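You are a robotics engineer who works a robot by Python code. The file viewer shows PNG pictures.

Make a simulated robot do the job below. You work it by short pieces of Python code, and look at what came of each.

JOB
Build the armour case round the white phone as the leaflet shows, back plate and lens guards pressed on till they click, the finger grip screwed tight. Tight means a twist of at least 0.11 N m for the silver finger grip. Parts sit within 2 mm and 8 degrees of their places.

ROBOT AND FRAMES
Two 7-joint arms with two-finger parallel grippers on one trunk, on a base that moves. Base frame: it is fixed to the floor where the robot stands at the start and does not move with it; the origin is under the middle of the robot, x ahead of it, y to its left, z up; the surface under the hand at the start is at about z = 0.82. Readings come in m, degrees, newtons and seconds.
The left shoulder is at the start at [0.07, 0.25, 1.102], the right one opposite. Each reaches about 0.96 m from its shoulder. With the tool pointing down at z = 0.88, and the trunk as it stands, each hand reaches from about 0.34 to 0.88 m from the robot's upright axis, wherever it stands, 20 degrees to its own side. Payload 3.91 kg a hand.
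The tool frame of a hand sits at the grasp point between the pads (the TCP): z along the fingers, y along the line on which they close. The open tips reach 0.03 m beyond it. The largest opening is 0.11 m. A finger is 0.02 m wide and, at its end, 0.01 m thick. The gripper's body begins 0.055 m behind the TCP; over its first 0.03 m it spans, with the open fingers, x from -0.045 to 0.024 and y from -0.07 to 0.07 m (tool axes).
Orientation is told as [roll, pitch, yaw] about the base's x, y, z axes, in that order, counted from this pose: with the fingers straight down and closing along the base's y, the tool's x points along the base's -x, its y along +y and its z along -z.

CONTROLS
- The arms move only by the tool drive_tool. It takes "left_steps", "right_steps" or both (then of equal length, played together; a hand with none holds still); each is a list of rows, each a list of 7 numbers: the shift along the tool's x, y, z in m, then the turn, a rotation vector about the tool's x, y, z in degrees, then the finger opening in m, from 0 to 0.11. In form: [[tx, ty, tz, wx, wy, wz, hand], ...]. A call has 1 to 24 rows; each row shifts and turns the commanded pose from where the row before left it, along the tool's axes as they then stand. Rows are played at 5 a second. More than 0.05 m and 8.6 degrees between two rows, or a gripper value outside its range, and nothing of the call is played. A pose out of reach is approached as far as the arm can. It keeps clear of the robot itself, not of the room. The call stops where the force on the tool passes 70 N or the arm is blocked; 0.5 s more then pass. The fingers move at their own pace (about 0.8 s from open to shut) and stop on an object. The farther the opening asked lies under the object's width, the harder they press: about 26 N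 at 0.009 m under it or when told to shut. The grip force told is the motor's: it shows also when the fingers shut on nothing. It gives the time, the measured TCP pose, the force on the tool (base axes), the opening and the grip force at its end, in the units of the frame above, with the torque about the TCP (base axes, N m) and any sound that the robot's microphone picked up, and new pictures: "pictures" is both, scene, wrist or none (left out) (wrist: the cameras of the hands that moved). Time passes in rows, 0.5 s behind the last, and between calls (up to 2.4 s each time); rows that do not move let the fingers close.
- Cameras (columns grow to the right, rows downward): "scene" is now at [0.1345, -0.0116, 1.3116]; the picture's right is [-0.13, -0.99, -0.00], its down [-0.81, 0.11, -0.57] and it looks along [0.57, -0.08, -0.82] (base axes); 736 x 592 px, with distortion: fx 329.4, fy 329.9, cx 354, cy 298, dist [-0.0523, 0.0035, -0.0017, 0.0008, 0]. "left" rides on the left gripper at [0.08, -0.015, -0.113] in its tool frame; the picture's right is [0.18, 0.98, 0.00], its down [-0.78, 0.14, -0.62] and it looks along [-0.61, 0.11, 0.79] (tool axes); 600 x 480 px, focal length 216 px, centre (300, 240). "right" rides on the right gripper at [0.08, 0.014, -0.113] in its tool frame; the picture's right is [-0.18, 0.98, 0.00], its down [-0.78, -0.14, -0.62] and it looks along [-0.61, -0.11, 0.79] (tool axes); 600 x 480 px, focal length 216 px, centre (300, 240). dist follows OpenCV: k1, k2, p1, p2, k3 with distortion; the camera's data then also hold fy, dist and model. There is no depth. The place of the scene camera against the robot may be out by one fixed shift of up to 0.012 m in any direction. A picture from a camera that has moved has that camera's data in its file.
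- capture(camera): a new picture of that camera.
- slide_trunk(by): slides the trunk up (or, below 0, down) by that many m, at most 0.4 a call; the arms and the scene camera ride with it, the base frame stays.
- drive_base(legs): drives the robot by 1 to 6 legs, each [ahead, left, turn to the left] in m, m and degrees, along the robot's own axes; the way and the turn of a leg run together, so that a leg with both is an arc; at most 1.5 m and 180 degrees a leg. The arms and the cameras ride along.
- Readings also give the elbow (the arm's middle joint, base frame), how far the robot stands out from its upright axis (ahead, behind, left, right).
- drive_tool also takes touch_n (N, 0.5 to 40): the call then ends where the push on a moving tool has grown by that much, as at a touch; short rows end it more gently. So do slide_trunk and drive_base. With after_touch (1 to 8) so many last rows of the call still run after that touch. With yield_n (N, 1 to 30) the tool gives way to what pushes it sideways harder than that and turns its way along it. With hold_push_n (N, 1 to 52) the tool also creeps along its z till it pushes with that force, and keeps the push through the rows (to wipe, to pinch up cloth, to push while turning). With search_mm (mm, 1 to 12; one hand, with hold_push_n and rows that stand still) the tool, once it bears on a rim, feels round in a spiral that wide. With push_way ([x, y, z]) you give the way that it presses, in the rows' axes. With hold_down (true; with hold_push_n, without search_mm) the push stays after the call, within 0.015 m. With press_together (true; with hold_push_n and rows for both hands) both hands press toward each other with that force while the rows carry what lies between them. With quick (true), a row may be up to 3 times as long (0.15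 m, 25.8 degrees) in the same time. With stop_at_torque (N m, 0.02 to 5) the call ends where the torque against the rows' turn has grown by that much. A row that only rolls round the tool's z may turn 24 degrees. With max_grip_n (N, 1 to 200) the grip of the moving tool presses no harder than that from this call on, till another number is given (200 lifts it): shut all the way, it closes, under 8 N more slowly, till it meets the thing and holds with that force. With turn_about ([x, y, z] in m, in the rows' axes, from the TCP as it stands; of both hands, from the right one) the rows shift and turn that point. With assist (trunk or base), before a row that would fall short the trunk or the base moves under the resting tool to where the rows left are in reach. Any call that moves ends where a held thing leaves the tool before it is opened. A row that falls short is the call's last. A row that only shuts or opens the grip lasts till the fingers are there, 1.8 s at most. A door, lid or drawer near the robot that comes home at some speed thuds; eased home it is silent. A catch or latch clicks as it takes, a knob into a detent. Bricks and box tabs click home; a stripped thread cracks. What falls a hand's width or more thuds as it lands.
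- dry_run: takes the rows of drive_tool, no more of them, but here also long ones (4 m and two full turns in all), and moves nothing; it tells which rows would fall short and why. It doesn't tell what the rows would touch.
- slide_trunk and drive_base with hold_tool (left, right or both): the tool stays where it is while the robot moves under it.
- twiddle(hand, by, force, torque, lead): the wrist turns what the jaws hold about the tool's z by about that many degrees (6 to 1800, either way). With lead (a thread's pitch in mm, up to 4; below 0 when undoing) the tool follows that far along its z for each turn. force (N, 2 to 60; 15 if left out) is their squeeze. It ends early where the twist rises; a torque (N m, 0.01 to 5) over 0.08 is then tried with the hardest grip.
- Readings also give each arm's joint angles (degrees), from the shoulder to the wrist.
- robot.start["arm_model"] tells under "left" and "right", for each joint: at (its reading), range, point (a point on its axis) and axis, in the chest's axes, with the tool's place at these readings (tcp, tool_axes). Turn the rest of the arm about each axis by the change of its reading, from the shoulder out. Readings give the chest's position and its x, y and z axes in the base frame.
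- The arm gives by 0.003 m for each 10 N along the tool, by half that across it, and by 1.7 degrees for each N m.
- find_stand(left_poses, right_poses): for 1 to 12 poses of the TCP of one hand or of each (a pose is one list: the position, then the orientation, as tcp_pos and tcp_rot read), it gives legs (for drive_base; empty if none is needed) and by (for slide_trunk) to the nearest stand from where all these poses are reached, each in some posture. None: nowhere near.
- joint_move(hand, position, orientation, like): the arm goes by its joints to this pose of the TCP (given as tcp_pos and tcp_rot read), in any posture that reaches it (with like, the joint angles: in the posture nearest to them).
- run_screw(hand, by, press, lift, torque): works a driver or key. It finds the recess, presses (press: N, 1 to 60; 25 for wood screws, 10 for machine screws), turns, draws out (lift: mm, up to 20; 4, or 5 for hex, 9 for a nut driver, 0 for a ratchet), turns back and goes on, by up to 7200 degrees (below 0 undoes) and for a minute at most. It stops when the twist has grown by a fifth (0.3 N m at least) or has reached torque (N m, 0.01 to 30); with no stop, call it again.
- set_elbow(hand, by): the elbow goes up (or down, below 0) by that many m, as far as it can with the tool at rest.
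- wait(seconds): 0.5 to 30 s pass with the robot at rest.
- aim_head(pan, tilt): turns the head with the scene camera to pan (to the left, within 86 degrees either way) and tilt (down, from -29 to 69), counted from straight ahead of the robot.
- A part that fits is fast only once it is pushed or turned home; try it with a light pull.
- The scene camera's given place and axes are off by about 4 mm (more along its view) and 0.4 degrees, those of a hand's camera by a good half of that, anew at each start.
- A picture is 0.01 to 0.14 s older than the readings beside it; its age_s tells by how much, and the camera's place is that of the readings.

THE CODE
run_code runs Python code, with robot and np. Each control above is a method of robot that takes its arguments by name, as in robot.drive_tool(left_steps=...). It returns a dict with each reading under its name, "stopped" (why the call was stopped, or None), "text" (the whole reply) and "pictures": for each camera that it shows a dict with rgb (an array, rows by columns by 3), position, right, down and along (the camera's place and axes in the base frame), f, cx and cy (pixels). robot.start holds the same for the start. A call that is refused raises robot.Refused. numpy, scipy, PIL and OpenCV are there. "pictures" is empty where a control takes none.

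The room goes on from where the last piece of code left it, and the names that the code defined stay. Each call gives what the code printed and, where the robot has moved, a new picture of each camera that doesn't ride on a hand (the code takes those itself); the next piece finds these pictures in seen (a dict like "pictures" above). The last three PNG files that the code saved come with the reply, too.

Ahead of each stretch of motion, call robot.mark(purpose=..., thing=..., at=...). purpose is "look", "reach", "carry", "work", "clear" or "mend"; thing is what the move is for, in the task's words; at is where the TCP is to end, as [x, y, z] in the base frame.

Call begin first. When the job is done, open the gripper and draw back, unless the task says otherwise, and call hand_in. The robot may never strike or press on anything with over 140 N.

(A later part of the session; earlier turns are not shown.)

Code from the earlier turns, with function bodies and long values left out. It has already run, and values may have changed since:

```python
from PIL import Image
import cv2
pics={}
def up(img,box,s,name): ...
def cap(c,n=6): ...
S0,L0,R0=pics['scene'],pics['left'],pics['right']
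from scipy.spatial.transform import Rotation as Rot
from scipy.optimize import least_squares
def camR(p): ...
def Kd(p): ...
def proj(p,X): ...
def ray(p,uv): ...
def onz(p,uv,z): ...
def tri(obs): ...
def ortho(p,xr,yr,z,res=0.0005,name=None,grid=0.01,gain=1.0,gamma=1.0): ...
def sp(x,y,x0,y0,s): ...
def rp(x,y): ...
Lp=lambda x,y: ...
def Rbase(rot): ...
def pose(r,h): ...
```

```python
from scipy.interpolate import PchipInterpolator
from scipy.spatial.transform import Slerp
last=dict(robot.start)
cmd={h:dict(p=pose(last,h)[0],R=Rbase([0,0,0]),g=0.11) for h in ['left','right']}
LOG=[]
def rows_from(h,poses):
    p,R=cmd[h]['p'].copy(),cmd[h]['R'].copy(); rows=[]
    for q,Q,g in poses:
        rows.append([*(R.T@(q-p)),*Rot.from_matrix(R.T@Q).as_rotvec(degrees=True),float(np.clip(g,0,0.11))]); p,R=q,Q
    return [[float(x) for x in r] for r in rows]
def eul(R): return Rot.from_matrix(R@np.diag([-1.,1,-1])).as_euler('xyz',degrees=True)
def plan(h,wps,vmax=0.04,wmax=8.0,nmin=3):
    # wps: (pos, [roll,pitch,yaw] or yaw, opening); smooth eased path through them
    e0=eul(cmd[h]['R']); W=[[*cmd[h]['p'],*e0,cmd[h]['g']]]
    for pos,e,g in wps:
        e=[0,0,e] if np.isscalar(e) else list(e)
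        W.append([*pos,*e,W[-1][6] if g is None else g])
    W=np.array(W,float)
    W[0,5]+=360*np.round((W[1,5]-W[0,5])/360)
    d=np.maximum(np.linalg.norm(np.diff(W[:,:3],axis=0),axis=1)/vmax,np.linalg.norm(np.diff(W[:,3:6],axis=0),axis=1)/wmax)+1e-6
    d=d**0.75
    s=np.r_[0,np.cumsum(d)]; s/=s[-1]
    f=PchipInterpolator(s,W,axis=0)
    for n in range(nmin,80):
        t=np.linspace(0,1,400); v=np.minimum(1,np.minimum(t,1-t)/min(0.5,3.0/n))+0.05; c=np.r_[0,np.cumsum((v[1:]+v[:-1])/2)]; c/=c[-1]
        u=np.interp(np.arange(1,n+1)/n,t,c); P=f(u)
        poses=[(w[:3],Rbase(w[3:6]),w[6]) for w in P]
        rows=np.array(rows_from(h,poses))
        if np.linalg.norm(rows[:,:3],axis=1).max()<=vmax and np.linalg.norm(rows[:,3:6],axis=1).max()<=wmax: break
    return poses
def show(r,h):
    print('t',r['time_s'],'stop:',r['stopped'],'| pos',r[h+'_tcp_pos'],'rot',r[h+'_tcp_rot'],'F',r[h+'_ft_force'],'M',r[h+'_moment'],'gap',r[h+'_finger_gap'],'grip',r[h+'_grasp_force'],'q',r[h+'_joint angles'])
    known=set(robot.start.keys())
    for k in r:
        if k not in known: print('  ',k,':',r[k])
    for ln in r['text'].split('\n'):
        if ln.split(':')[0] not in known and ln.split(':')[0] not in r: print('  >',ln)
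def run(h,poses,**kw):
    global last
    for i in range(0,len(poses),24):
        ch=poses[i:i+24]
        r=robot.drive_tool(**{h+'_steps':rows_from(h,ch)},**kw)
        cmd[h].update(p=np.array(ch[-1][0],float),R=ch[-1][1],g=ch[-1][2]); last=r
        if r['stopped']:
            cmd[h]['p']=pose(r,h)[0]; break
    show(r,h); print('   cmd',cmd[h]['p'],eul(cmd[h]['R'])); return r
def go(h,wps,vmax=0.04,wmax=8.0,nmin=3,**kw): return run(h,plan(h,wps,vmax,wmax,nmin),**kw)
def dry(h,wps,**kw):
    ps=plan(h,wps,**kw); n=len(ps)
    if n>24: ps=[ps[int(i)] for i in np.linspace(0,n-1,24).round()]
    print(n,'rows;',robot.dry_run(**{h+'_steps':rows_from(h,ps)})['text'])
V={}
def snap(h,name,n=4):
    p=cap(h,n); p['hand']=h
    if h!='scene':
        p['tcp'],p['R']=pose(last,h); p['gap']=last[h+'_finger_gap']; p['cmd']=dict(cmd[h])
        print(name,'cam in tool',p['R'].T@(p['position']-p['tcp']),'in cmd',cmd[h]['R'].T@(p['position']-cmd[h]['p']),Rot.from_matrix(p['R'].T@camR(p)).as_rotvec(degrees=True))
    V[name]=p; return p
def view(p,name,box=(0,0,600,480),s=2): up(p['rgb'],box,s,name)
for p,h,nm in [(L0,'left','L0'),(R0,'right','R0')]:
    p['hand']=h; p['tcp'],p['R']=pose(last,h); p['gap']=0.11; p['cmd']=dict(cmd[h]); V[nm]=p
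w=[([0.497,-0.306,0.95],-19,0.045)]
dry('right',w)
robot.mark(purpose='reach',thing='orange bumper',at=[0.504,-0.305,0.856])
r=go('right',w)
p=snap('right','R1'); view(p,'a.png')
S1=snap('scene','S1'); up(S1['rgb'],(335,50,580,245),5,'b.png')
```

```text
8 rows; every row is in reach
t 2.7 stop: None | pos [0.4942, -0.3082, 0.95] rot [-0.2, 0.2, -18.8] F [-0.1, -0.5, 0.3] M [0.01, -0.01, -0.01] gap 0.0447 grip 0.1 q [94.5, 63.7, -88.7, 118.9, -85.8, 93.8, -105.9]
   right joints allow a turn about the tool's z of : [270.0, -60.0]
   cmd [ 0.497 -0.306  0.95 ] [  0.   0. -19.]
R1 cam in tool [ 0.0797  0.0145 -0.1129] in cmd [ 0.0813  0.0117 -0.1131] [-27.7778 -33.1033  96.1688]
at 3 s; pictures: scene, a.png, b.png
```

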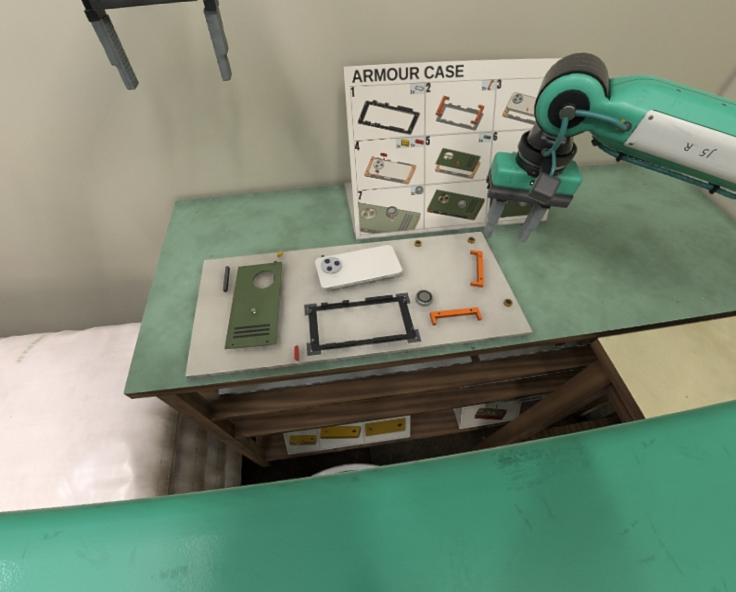

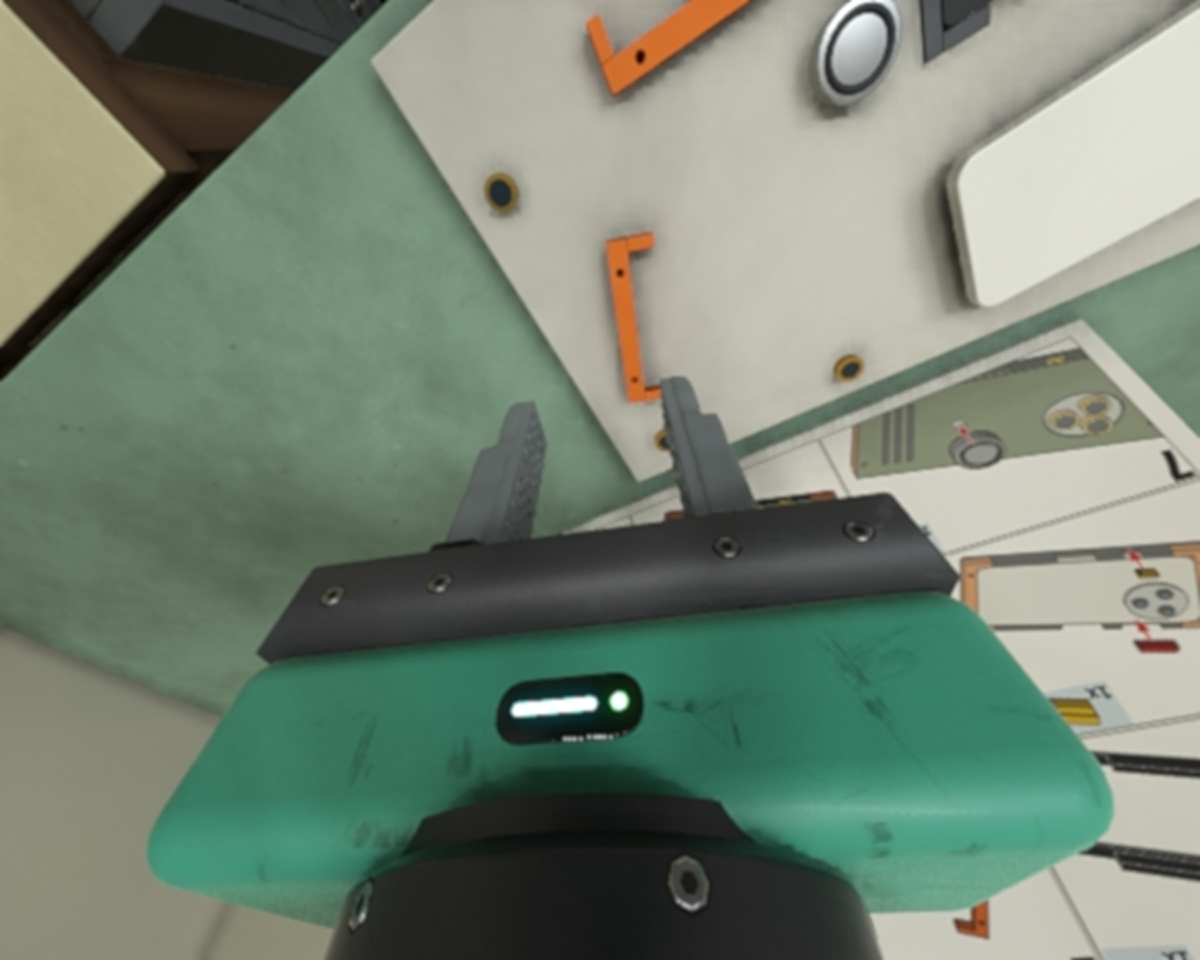

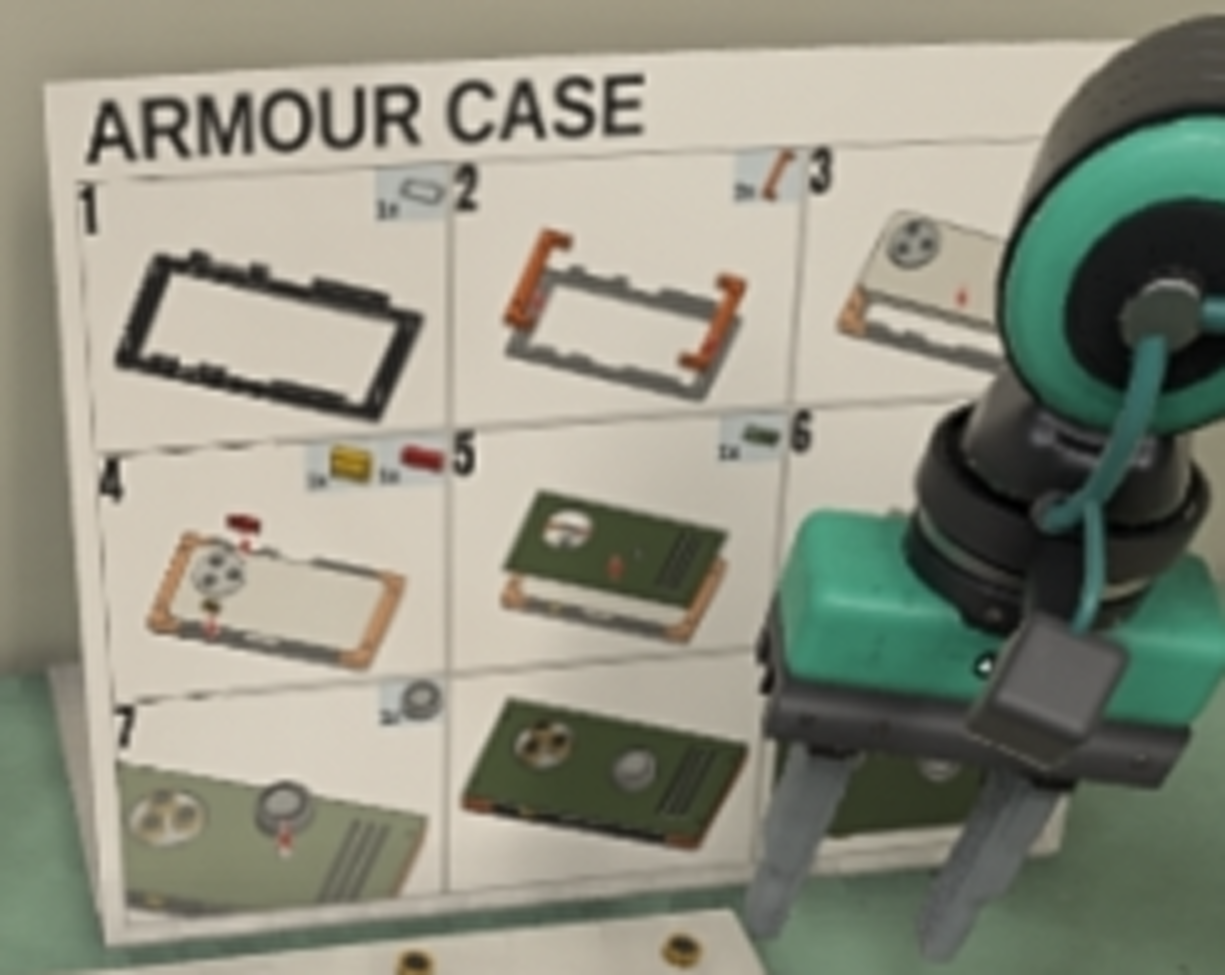

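```python
def blob(p,uv,rad=4,ch=None,dark=True,frac=0.5):
    im=p['rgb'].astype(float); g=im.mean(2) if ch is None else (im[...,ch] if np.isscalar(ch) else im@np.array(ch))
    if not dark: g=-g
    u,v=uv; s=8
    for it in range(4):
        xs=np.arange(-rad*s,rad*s+1)/s
        U,W=np.meshgrid(u+xs,v+xs)
        a=cv2.remap(g.astype(np.float32),U.astype(np.float32),W.astype(np.float32),cv2.INTER_CUBIC)
        rr=np.hypot(U-u,W-v); bg=np.median(a[(rr>rad*0.8)&(rr<=rad)]); mn=a[rr<rad*0.7].min()
        w=np.clip((mn+(bg-mn)*frac)-a,0,(bg-mn)*0.25)*(rr<=rad)
        n,lab=cv2.connectedComponents((w>0).astype(np.uint8)); k=lab[np.unravel_index(np.argmin(np.where(rr<rad*0.7,a,1e9)),a.shape)]
        w=w*(lab==k)
        u,v=(U*w).sum()/w.sum(),(W*w).sum()/w.sum()
    return np.array([u,v])
def zoom(p,box,s,name=None,pts=None,lines=None,gain=1.0,gamma=1.0,tick=10):
    x0,y0,x1,y1=box
    im=cv2.resize(np.ascontiguousarray(p['rgb'][y0:y1,x0:x1]).astype(np.float32),None,fx=s,fy=s,interpolation=cv2.INTER_CUBIC)
    im=np.clip(255*np.clip(im/255.*gain,0,1)**gamma,0,255).astype(np.uint8)
    f=lambda q:(int(round(((q[0]-x0+0.5)*s-0.5)*16)),int(round(((q[1]-y0+0.5)*s-0.5)*16)))
    for u in range(-(-x0//tick)*tick,x1,tick):
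        c=int((u-x0+0.5)*s); cv2.line(im,(c,0),(c,8),(255,0,0),1); cv2.putText(im,str(u),(c-12,20),0,0.4,(0,0,255),1)
    for v in range(-(-y0//tick)*tick,y1,tick):
        c=int((v-y0+0.5)*s); cv2.line(im,(0,c),(8,c),(255,0,0),1); cv2.putText(im,str(v),(10,c+4),0,0.4,(0,0,255),1)
    for q in (pts if pts is not None else []): cv2.circle(im,f(q),32,(0,255,255),-1,cv2.LINE_AA,4)
    for l in (lines or []):
        col=(0,255,0)
        if isinstance(l,tuple): l,col=l
        for a,b in zip(l[:-1],l[1:]): cv2.line(im,f(a),f(b),col,1,cv2.LINE_AA,4)
    if name: Image.fromarray(im).save(name)
    return im
R1=V['R1']
hB=[]
for a,b in [(Lp(620,272),rp(1136,340)),(Lp(634,379),rp(1157,208)),(Lp(640,56),rp(1049,543))]:
    a=blob(R1,a,3,0); b=blob(R0,b,2,0); print(a,b,tri([(R1,a),(R0,b)]),onz(R1,a,0.832))
for a,b in [(Lp(500,193),rp(1232,475)),(Lp(849,369),rp(930,140))]:
    a=blob(R1,a,8,0); b=blob(R0,b,5,0); print(a,b,tri([(R1,a),(R0,b)]))
print(tri([(R1,Lp(371,61)),(R0,rp(1317,658))]),tri([(R1,Lp(639,482)),(R0,rp(1199,65))]))
def fing(p,g=None):
    g=p['gap'] if g is None else g; L=[]
    for s in(-1,1):
        c=np.array([[0.01,s*g/2,0.03],[0.01,s*(g/2+0.01),0.03],[-0.01,s*(g/2+0.01),0.03],[-0.01,s*g/2,0.03],[0.01,s*g/2,0.03],[0.01,s*g/2,0],[-0.01,s*g/2,0],[-0.01,s*g/2,0.03]])
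        L.append(proj(p,p['tcp']+c@p['R'].T))
    return L
zoom(R1,(215,170,385,285),8,'a.png',lines=fing(R1))
zoom(L0,(150,170,440,300),5,'b.png',lines=fing(L0))
up(R1['rgb'][::-1,::-1],(0,100,190,330),5,'c.png')
```

```text
[309.5939 135.9844] [315.4574 124.2725] (array([ 0.4718, -0.2853,  0.8286]), [array([-0.43, -0.52]), array([0.14, 0.37])]) [ 0.4717 -0.2849  0.832 ]
[316.9501 189.401 ] [313.9988 159.1495] (array([ 0.5196, -0.2985,  0.8531]), [array([2.86, 1.5 ]), array([-1.32, -1.39])]) [ 0.526  -0.3036  0.832 ]
[319.7198  27.9514] [336.9135  73.6453] (array([ 0.4072, -0.2424,  0.8262]), [array([-0.36,  0.43]), array([ 0.22, -0.11])]) [ 0.4076 -0.2427  0.832 ]
[249.7799  96.276 ] [291.2767  90.7801] (array([ 0.4164, -0.3176,  0.8265]), [array([-0.04, -0.22]), array([-0.03,  0.12])])
[424.7686 184.4756] [367.1464 174.3618] (array([ 0.5736, -0.1978,  0.8411]), [array([-0.4 ,  0.25]), array([ 0.22, -0.09])])
(array([ 0.3557, -0.337 ,  0.8228]), [array([0.02, 0.49]), array([ 0.1 , -0.22])]) (array([ 0.5949, -0.3353,  0.8307]), [array([-0.77, -0.18]), array([0.45, 0.25])])
at 3 s; pictures: a.png, b.png, c.png
```

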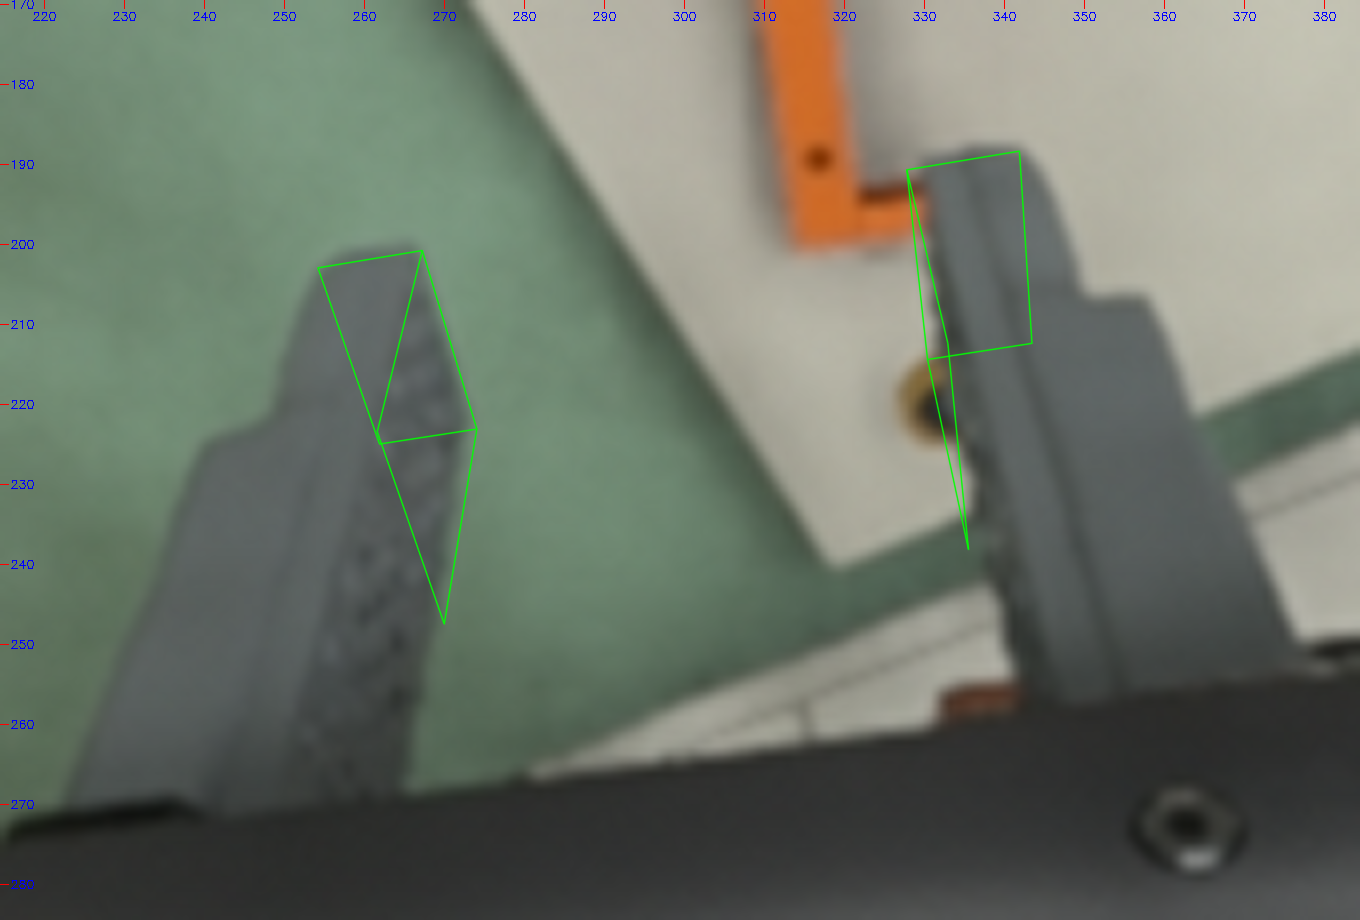

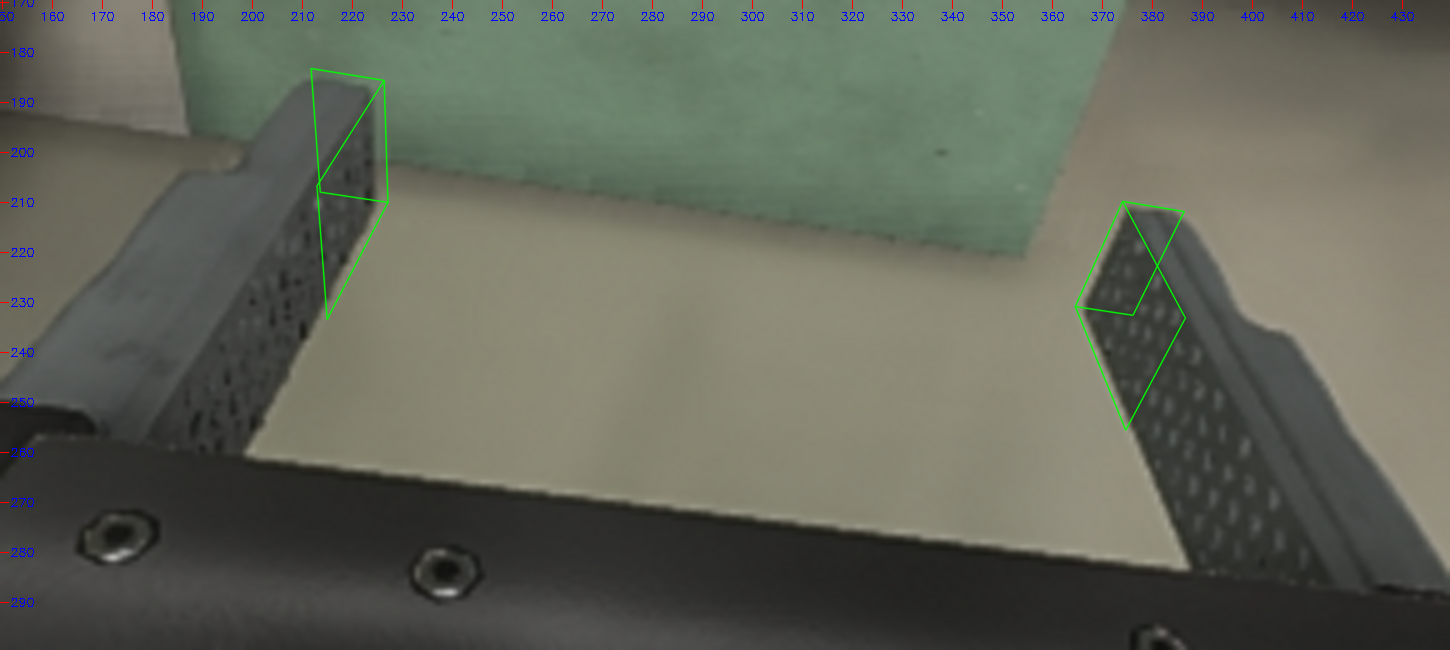

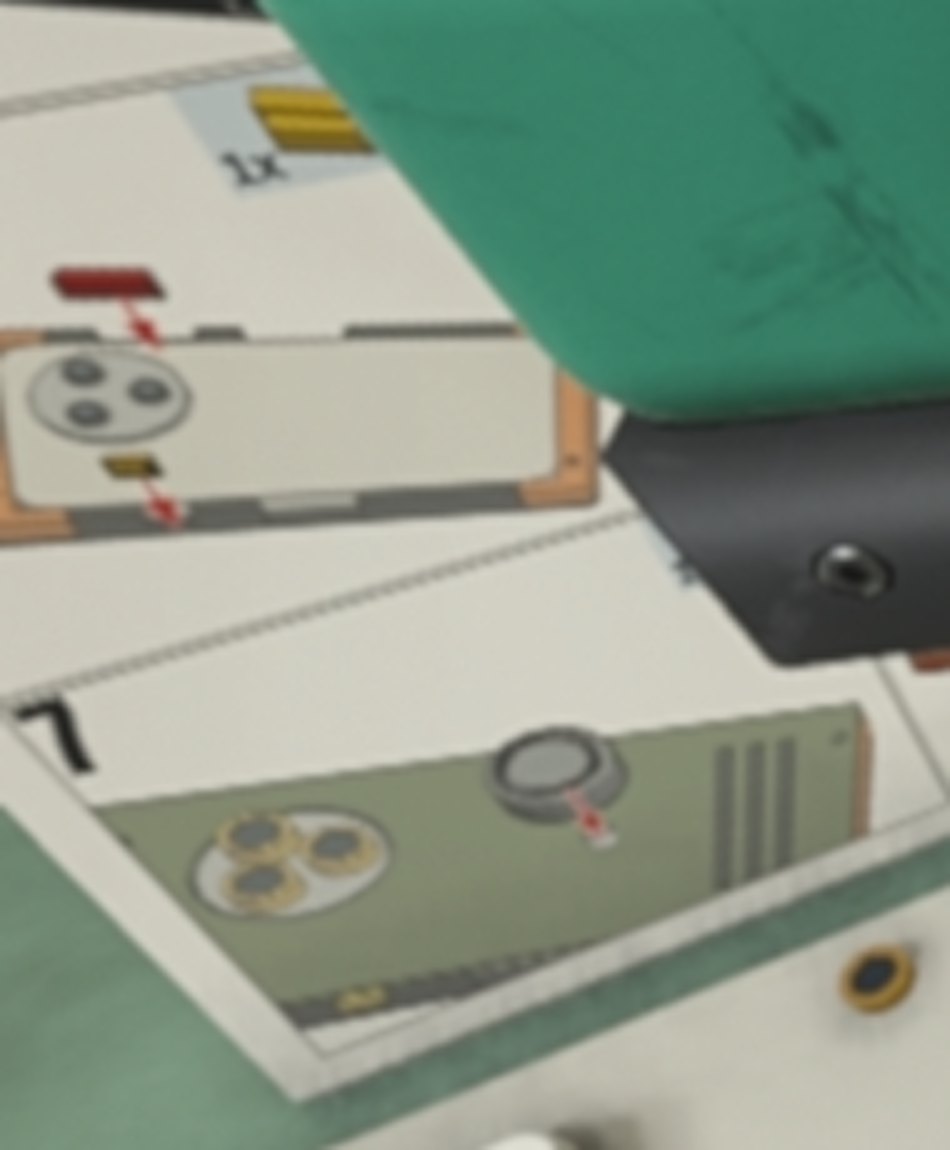

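```python
cmd['right']['p']=cmd['right']['p']+np.array([-0.0025,-0.002,0])
r=go('right',[([0.499,-0.2943,0.882],-19,0.036)],vmax=0.03)
p=snap('right','R2'); view(p,'a.png'); zoom(p,(230,110,400,280),7,'b.png',lines=fing(p))
```

```text
t 3.9 stop: None | pos [0.5005, -0.2934, 0.8835] rot [-0.1, -0.1, -18.7] F [0.1, -0.3, -0.2] M [-0.01, 0.02, -0.03] gap 0.036 grip 0.2 q [87.6, 61.5, -91.5, 118.6, -93.1, 87.4, -104.0]
   right joints allow a turn about the tool's z of : [270.0, -60.0]
   cmd [ 0.499  -0.2943  0.882 ] [  0.   0. -19.]
R2 cam in tool [ 0.08    0.0149 -0.1123] in cmd [ 0.0791  0.016  -0.1136] [-27.6547 -33.2563  96.2456]
at 4 s; pictures: scene, a.png, b.png
```

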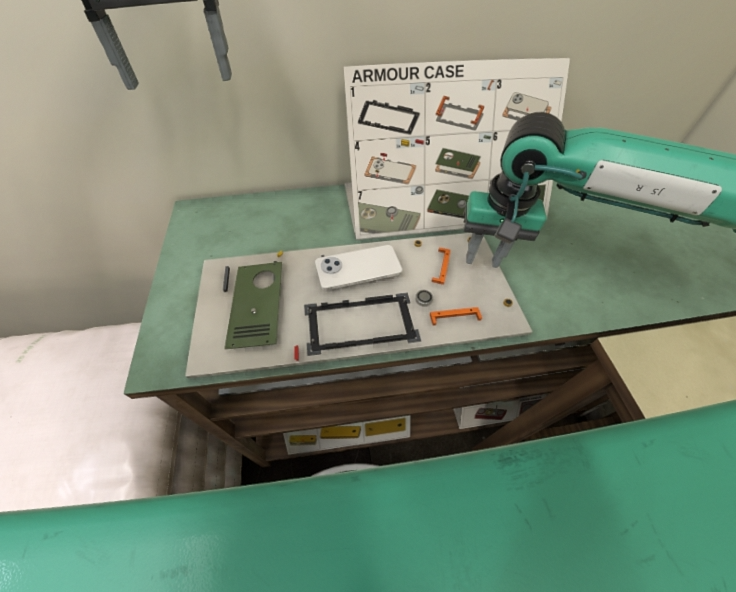

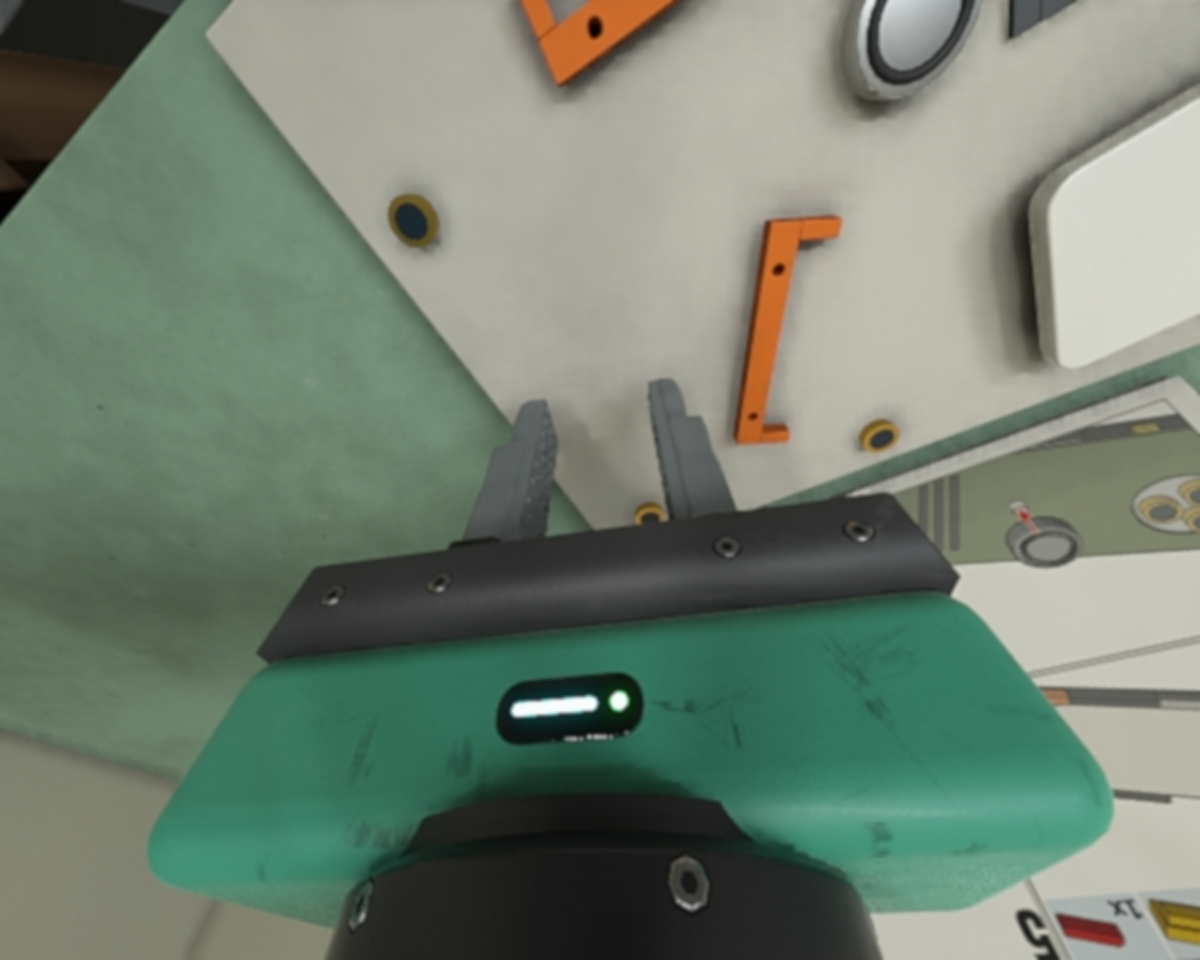

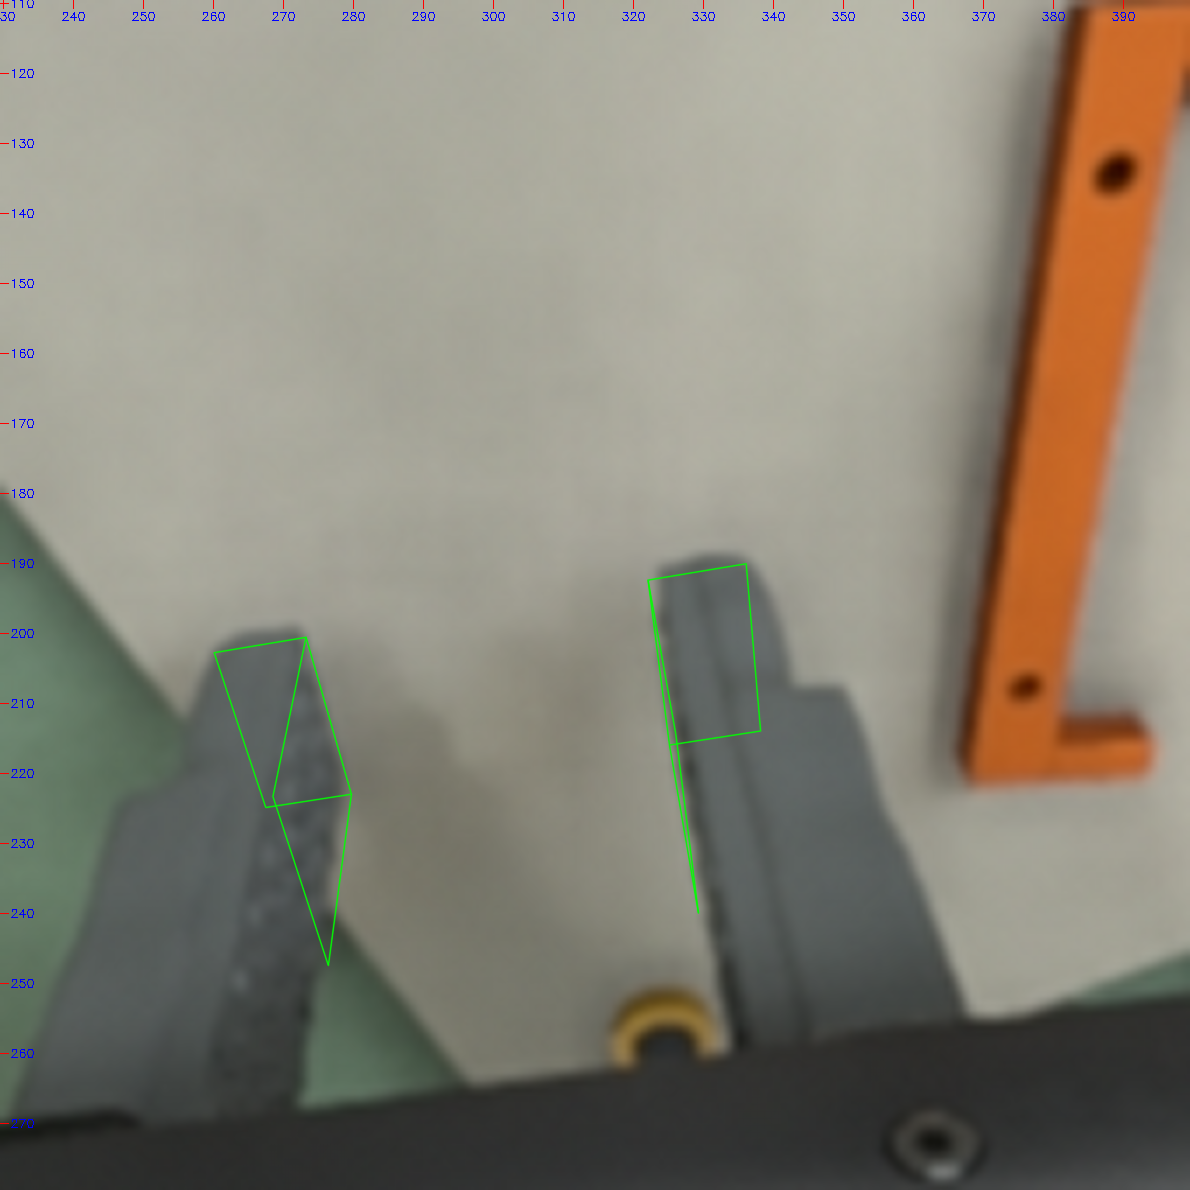

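```python
R2=V['R2']; S2=snap('scene','S2')
d=np.abs(S2['rgb'].astype(float)/S2['rgb'][230:380,180:540].mean()-S1['rgb'].astype(float)/S1['rgb'][230:380,180:540].mean()).mean(2)
Image.fromarray(np.clip(d*600,0,255).astype(np.uint8)[200:400,160:560]).resize((1200,600)).save('a.png')
h1=blob(R2,(389,134),5,0);h2=blob(R2,(376,207.6),4,0)
for z in (0.829,0.832,0.835):
    a,b=onz(R2,h1,z),onz(R2,h2,z); print(z,(a+b)/2,np.linalg.norm(a-b),np.degrees(np.arctan2(*(b-a)[1::-1])))
OBS={}
def ob(name,view_,uv): OBS.setdefault(name,{})[view_]=np.array(uv,float)
ob('g1','R0',blob(R0,rp(1232,475),5,0)); ob('g1','R1',blob(R1,Lp(500,193),9,0)); ob('g1','R2',blob(R2,Lp(411,221),13,0))
ob('g2','R0',blob(R0,rp(930,140),4,0)); ob('g2','R1',blob(R1,Lp(849,369),7,0)); ob('g2','R2',blob(R2,Lp(880,437),9,0)); ob('g2','L0',blob(L0,Lp(164,106),7,0))
ob('Ah2','R0',blob(R0,rp(1049,543),3,0)); ob('Ah2','R1',blob(R1,Lp(640,56),5,0)); ob('Ah2','R2',blob(R2,Lp(595,27),7,0))
ob('matNR','R0',rp(1317,658)); ob('matNR','R1',Lp(371,61)); ob('matNR','R2',Lp(206,35))
for k in OBS: print(k,tri([(V[v],uv) for v,uv in OBS[k].items()]))
```

```text
0.829 [ 0.5179 -0.2287  0.829 ] 0.059409930881299956 -25.364821845527928
0.832 [ 0.5163 -0.2291  0.832 ] 0.058340124202765145 -25.364821845527924
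0.835 [ 0.5147 -0.2296  0.835 ] 0.05727031752423029 -25.364821845527942
g1 (array([ 0.4166, -0.3171,  0.833 ]), [array([0.18, 0.5 ]), array([-0.76,  0.34]), array([ 0.09, -1.44])])
g2 (array([ 0.5786, -0.1966,  0.8359]), [array([0.12, 1.22]), array([-0.6 ,  1.56]), array([-0.57,  0.52]), array([ 0.87, -2.85])])
Ah2 (array([ 0.4073, -0.243 ,  0.829 ]), [array([0.1 , 0.08]), array([-0.7,  0.5]), array([ 0.62, -0.87])])
matNR (array([ 0.3566, -0.3365,  0.8272]), [array([0.25, 0.15]), array([-1.07,  0.52]), array([ 0.74, -0.87])])
at 4 s; pictures: a.png
```

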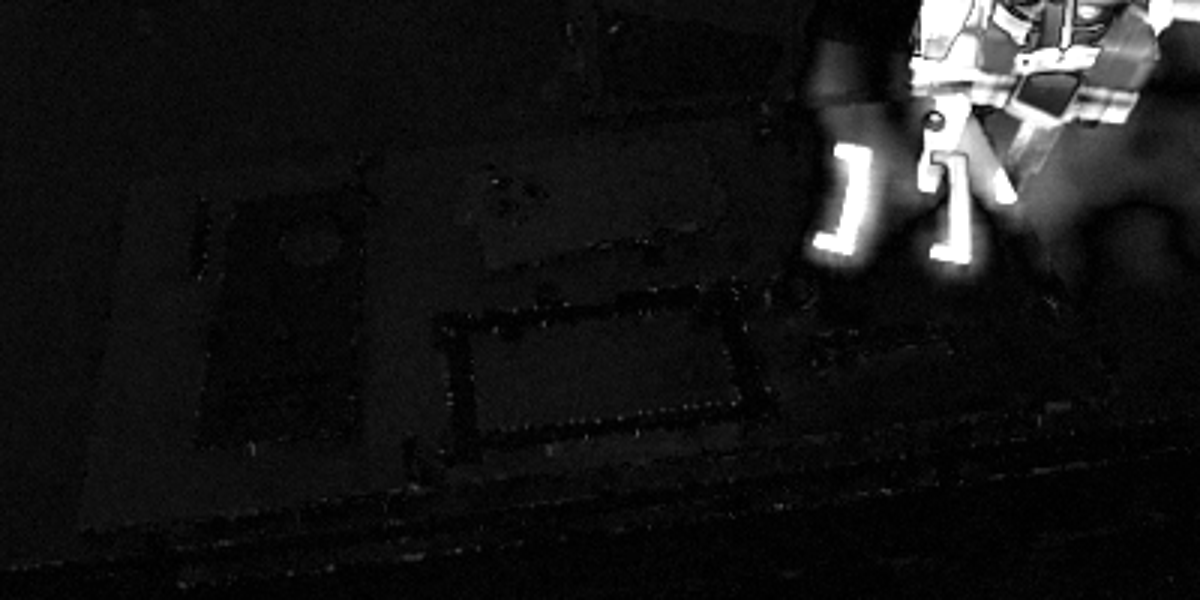

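```python
robot.mark(purpose='reach',thing='orange bumper',at=[0.516,-0.229,0.857])
cmd['right']['p']=cmd['right']['p']+np.array([0.0008,0.0006,0.0005])
r=go('right',[([0.516,-0.2292,0.873],-25.4,0.032)],vmax=0.03)
p=R3=snap('right','R3'); view(p,'a.png'); zoom(p,(230,110,400,280),7,'b.png',lines=fing(p))
```

```text
t 5.4 stop: None | pos [0.5164, -0.2271, 0.8728] rot [-0.2, 0.0, -25.2] F [0.6, 0.0, 0.6] M [0.02, 0.0, -0.01] gap 0.0328 grip 0.0 q [87.0, 51.4, -92.3, 115.5, -93.9, 86.7, -90.5]
   right joints allow a turn about the tool's z of : [260.0, -80.0]
   cmd [ 0.516  -0.2292  0.873 ] [  0.    0.  -25.4]
R3 cam in tool [ 0.0781  0.0145 -0.1119] in cmd [ 0.0787  0.0167 -0.1116] [-27.4994 -32.9096  96.2896]
at 5 s; pictures: scene, a.png, b.png
```

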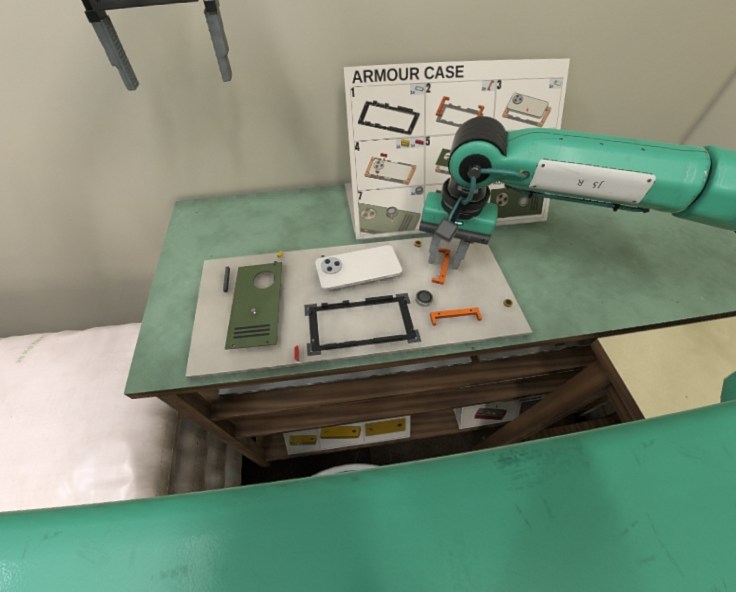

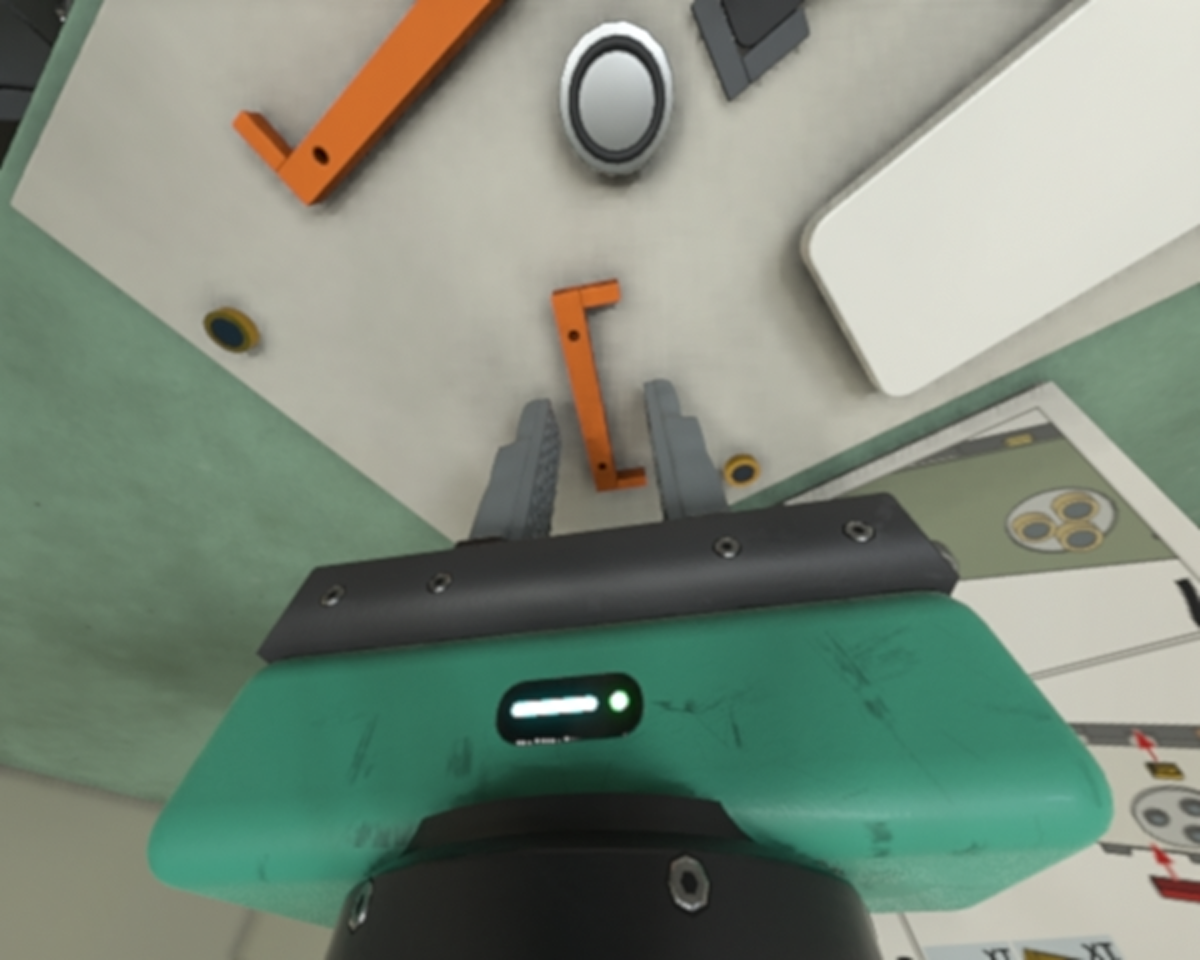

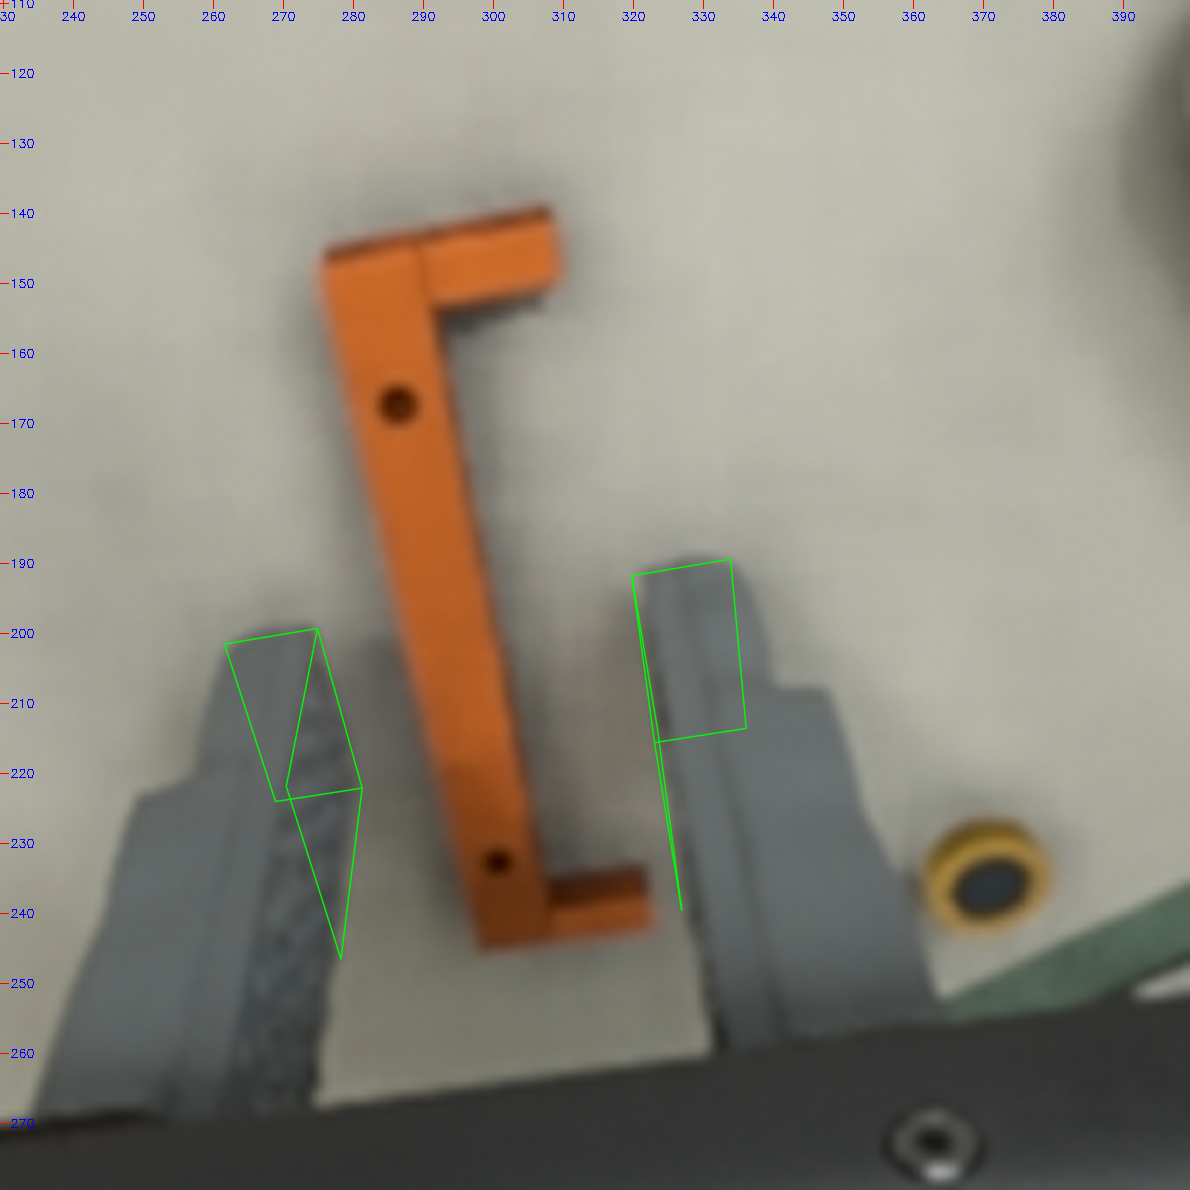

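```python
ob('g1','R3',blob(R3,Lp(229,330),13,0)); ob('g2','R3',blob(R3,(371,236),8,0)); ob('Ah2','R3',blob(R3,Lp(320,155),7,0)); ob('matNR','R3',Lp(10,204))
ob('Bh1','R2',h1); ob('Bh2','R2',h2); ob('Bh1','R3',blob(R3,(286.5,167.5),5,0)); ob('Bh2','R3',blob(R3,(300.6,232.7),4,0))
ob('leafc','R0',rp(704,117)); ob('leafc','L0',Lp(340,194)); ob('leafc','R1',Lp(1082,319)); ob('leafc','R2',Lp(1178,376)); ob('leafc','R3',Lp(1051,380))
for nm,r_,l_ in [('lensR',rp(528,292),Lp(371,77)),('lensF',rp(491,282),Lp(397,96)),('lensN',rp(483,328),Lp(391,61))]:
    ob(nm,'R0',blob(R0,r_,5,0)); ob(nm,'L0',blob(L0,l_,7,0))
for k in OBS: print(k,tri([(V[v],uv) for v,uv in OBS[k].items()]))
def nominal(h):
    vs=[p for p in V.values() if p['hand']==h]
    return np.array({'left':[0.08,-0.015,-0.113],'right':[0.08,0.0143,-0.1128]}[h]),Rot.from_matrix([p['R'].T@camR(p) for p in vs]).mean().as_matrix()
CAL={};PTS={};EXTRA=[];SIG={}
def BA(verbose=True,sp_=0.0004,sr=0.1):
    names=[k for k in OBS if len(OBS[k])>=2]
    views=sorted({v for k in names for v in OBS[k]})
    nom={h:nominal(h) for h in('left','right')}
    pri={}
    for v in V:
        p=V[v]
        if p['hand']=='scene': continue
        t,M=nom[p['hand']]; Rc=camR(p)@M.T; R=Rot.from_matrix([Rc,p['R']]).mean().as_matrix()
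        pri[v]=((p['position']-Rc@t+p['tcp'])/2,R)
    def cam(v,m,d):
        p=V[v]; t,M=nom[p['hand']]; P,R=pri[v]
        R=Rot.from_rotvec(d[3:]*np.radians(sr)).as_matrix()@R; P=P+d[:3]*sp_
        t=t+m[:3]*0.0015; M=Rot.from_rotvec(m[3:]*np.radians(0.25)).as_matrix()@M; C=R@M
        return dict(p,position=P+R@t,right=C[:,0],down=C[:,1],along=C[:,2],tcp=P,R=R,cx=299.5,cy=239.5,mt=t,mR=M)
    X0=np.array([PTS[k] if k in PTS else tri([(V[v],uv) for v,uv in OBS[k].items()])[0] for k in names])
    nv=len(views)
    def unpack(x):
        m={'left':x[:6],'right':x[6:12]}
        return m,{v:cam(v,m[V[v]['hand']],x[12+6*i:18+6*i]) for i,v in enumerate(views)},dict(zip(names,X0+x[12+6*nv:].reshape(-1,3)*0.001))
    byv={v:[k for k in names if v in OBS[k]] for v in views}
    def res(x):
        m,C,X=unpack(x); r=[x[:12+6*nv]]
        for v in views:
            ks=byv[v]; e=(proj(C[v],[X[k] for k in ks])-np.array([OBS[k][v] for k in ks]))/np.array([SIG.get(k,0.25) for k in ks])[:,None]
            r.append(e.ravel())
        for f in EXTRA: r.append(np.ravel(f(X,C)))
        return np.concatenate(r)
    s=least_squares(res,np.zeros(12+6*nv+3*len(names)),loss='soft_l1',f_scale=2.0)
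    m,C,X=unpack(s.x); cov=np.linalg.inv(s.jac.T@s.jac); sd=np.sqrt(np.diag(cov))
    for v in pri: CAL[v]=C[v] if v in C else cam(v,m[V[v]['hand']],np.zeros(6))
    PTS.update(X)
    print('cost',s.cost,'mountL',m['left']*[1.5,1.5,1.5,.25,.25,.25],'mountR',m['right']*[1.5,1.5,1.5,.25,.25,.25],'sd',(sd[:12]*([1.5,1.5,1.5,.25,.25,.25]*2)).round(2))
    if verbose:
        for i,v in enumerate(views):
            t,M=nom[V[v]['hand']]
            print(v,'tcp',C[v]['tcp'],eul(C[v]['R']).round(2),'dev',(s.x[12+6*i:18+6*i]).round(1))
        for i,k in enumerate(names): print(k,X[k],sd[12+6*nv+3*i:15+6*nv+3*i].round(1),' '.join('%s:%.1f'%(v,np.linalg.norm(proj(C[v],X[k])-uv)) for v,uv in OBS[k].items()))
SIG.update(matNR=0.6,leafc=0.6,g1=0.4,g2=0.4)
EXTRA.append(lambda X,C:[(X['g1'][2]-X['g2'][2])/0.0002,(X['Bh1'][2]-X['Bh2'][2])/0.0002,(X['Bh1'][2]-X['Ah2'][2])/0.0002])
BA()
```

```text
g1 (array([ 0.4169, -0.3171,  0.8335]), [array([0.21, 0.74]), array([-0.67,  0.73]), array([ 0.13, -0.88]), array([-0.9 , -1.25])])
g2 (array([ 0.5787, -0.1964,  0.8356]), [array([0.2 , 1.18]), array([-0.5 ,  1.42]), array([-0.45,  0.31]), array([ 1.17, -2.76]), array([-0.53,  0.75])])
Ah2 (array([ 0.408 , -0.2439,  0.8364]), [array([0.18, 0.79]), array([-0.76,  0.86]), array([-0.47, -0.97]), array([-0.63, -2.1 ])])
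matNR (array([ 0.357 , -0.3364,  0.828 ]), [array([0.31, 0.47]), array([-1.02,  0.95]), array([ 0.53, -0.29]), array([-1.02, -1.53])])
Bh1 (array([ 0.4879, -0.218 ,  0.8378]), [array([0.01, 0.16]), array([-0.05, -0.14])])
Bh2 (array([ 0.5386, -0.242 ,  0.8378]), [array([0.  , 0.01]), array([-0.  , -0.01])])
leafc (array([ 0.6158, -0.0787,  0.8249]), [array([0.32, 0.8 ]), array([ 0.71, -1.9 ]), array([-1.33,  1.15]), array([-0.03,  0.07]), array([-0.65,  1.08])])
lensR (array([ 0.5346, -0.0321,  0.8501]), [array([-0.81,  1.62]), array([ 0.43, -2.1 ])])
lensF (array([ 0.5418, -0.0153,  0.8501]), [array([-0.86,  1.66]), array([ 0.49, -2.09])])
lensN (array([ 0.5236, -0.0175,  0.8501]), [array([-0.9 ,  1.68]), array([ 0.45, -2.18])])
cost 5.535103395788047 mountL [ 0.8172  0.2934  0.2392 -0.1106  0.1764  0.2077] mountR [-1.0021  0.1315 -0.2527  0.081  -0.0672  0.0361] sd [1.38 1.4  1.42 0.18 0.21 0.22 1.3  1.29 1.42 0.14 0.15 0.18]
L0 tcp [0.6254 0.1506 1.16  ] [-0.09  0.12 -0.03] dev [-0.1  0.1 -0.   0.1  0.2 -0.3]
R0 tcp [ 0.4757 -0.3137  1.1401] [0.02 0.06 0.05] dev [-0.1 -0.  -0.1 -0.   0.2  0.2]
R1 tcp [ 0.4949 -0.3083  0.9504] [ -0.19   0.09 -18.77] dev [ 1.  -0.5  0.6 -0.2 -0.4  0. ]
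R2 tcp [ 0.5005 -0.293   0.8831] [ -0.14  -0.16 -18.75] dev [-0.4  0.7 -0.7  0.1 -0.  -0.1]
R3 tcp [ 0.5171 -0.2274  0.8723] [ -0.21   0.11 -25.23] dev [-0.2 -0.2  0.1 -0.1  0.3 -0.2]
g1 [ 0.4185 -0.3167  0.836 ] [1.4 1.4 1.6] R0:0.0 R1:0.2 R2:0.1 R3:0.1
g2 [ 0.5797 -0.1961  0.836 ] [1.3 1.3 1.6] R0:0.0 R1:0.3 R2:0.2 L0:0.2 R3:0.1
Ah2 [ 0.4097 -0.2441  0.8392] [1.4 1.3 1.6] R0:0.1 R1:0.1 R2:0.1 R3:0.1
matNR [ 0.3591 -0.3356  0.831 ] [1.6 1.5 1.8] R0:0.4 R1:0.4 R2:0.2 R3:0.1
Bh1 [ 0.4885 -0.2183  0.8393] [1.3 1.3 1.6] R2:0.0 R3:0.0
Bh2 [ 0.5392 -0.2422  0.8393] [1.3 1.2 1.6] R2:0.1 R3:0.1
leafc [ 0.6174 -0.078   0.8247] [1.5 1.3 1.8] R0:0.4 L0:0.3 R1:0.1 R2:0.3 R3:0.4
lensR [ 0.5354 -0.0305  0.8502] [1.3 1.3 2. ] R0:0.0 L0:0.0
lensF [ 0.5426 -0.0136  0.8502] [1.3 1.3 2.1] R0:0.0 L0:0.0
lensN [ 0.5244 -0.0158  0.8502] [1.3 1.3 2.1] R0:0.0 L0:0.0
at 5 s; pictures: none, as the robot has not moved
```

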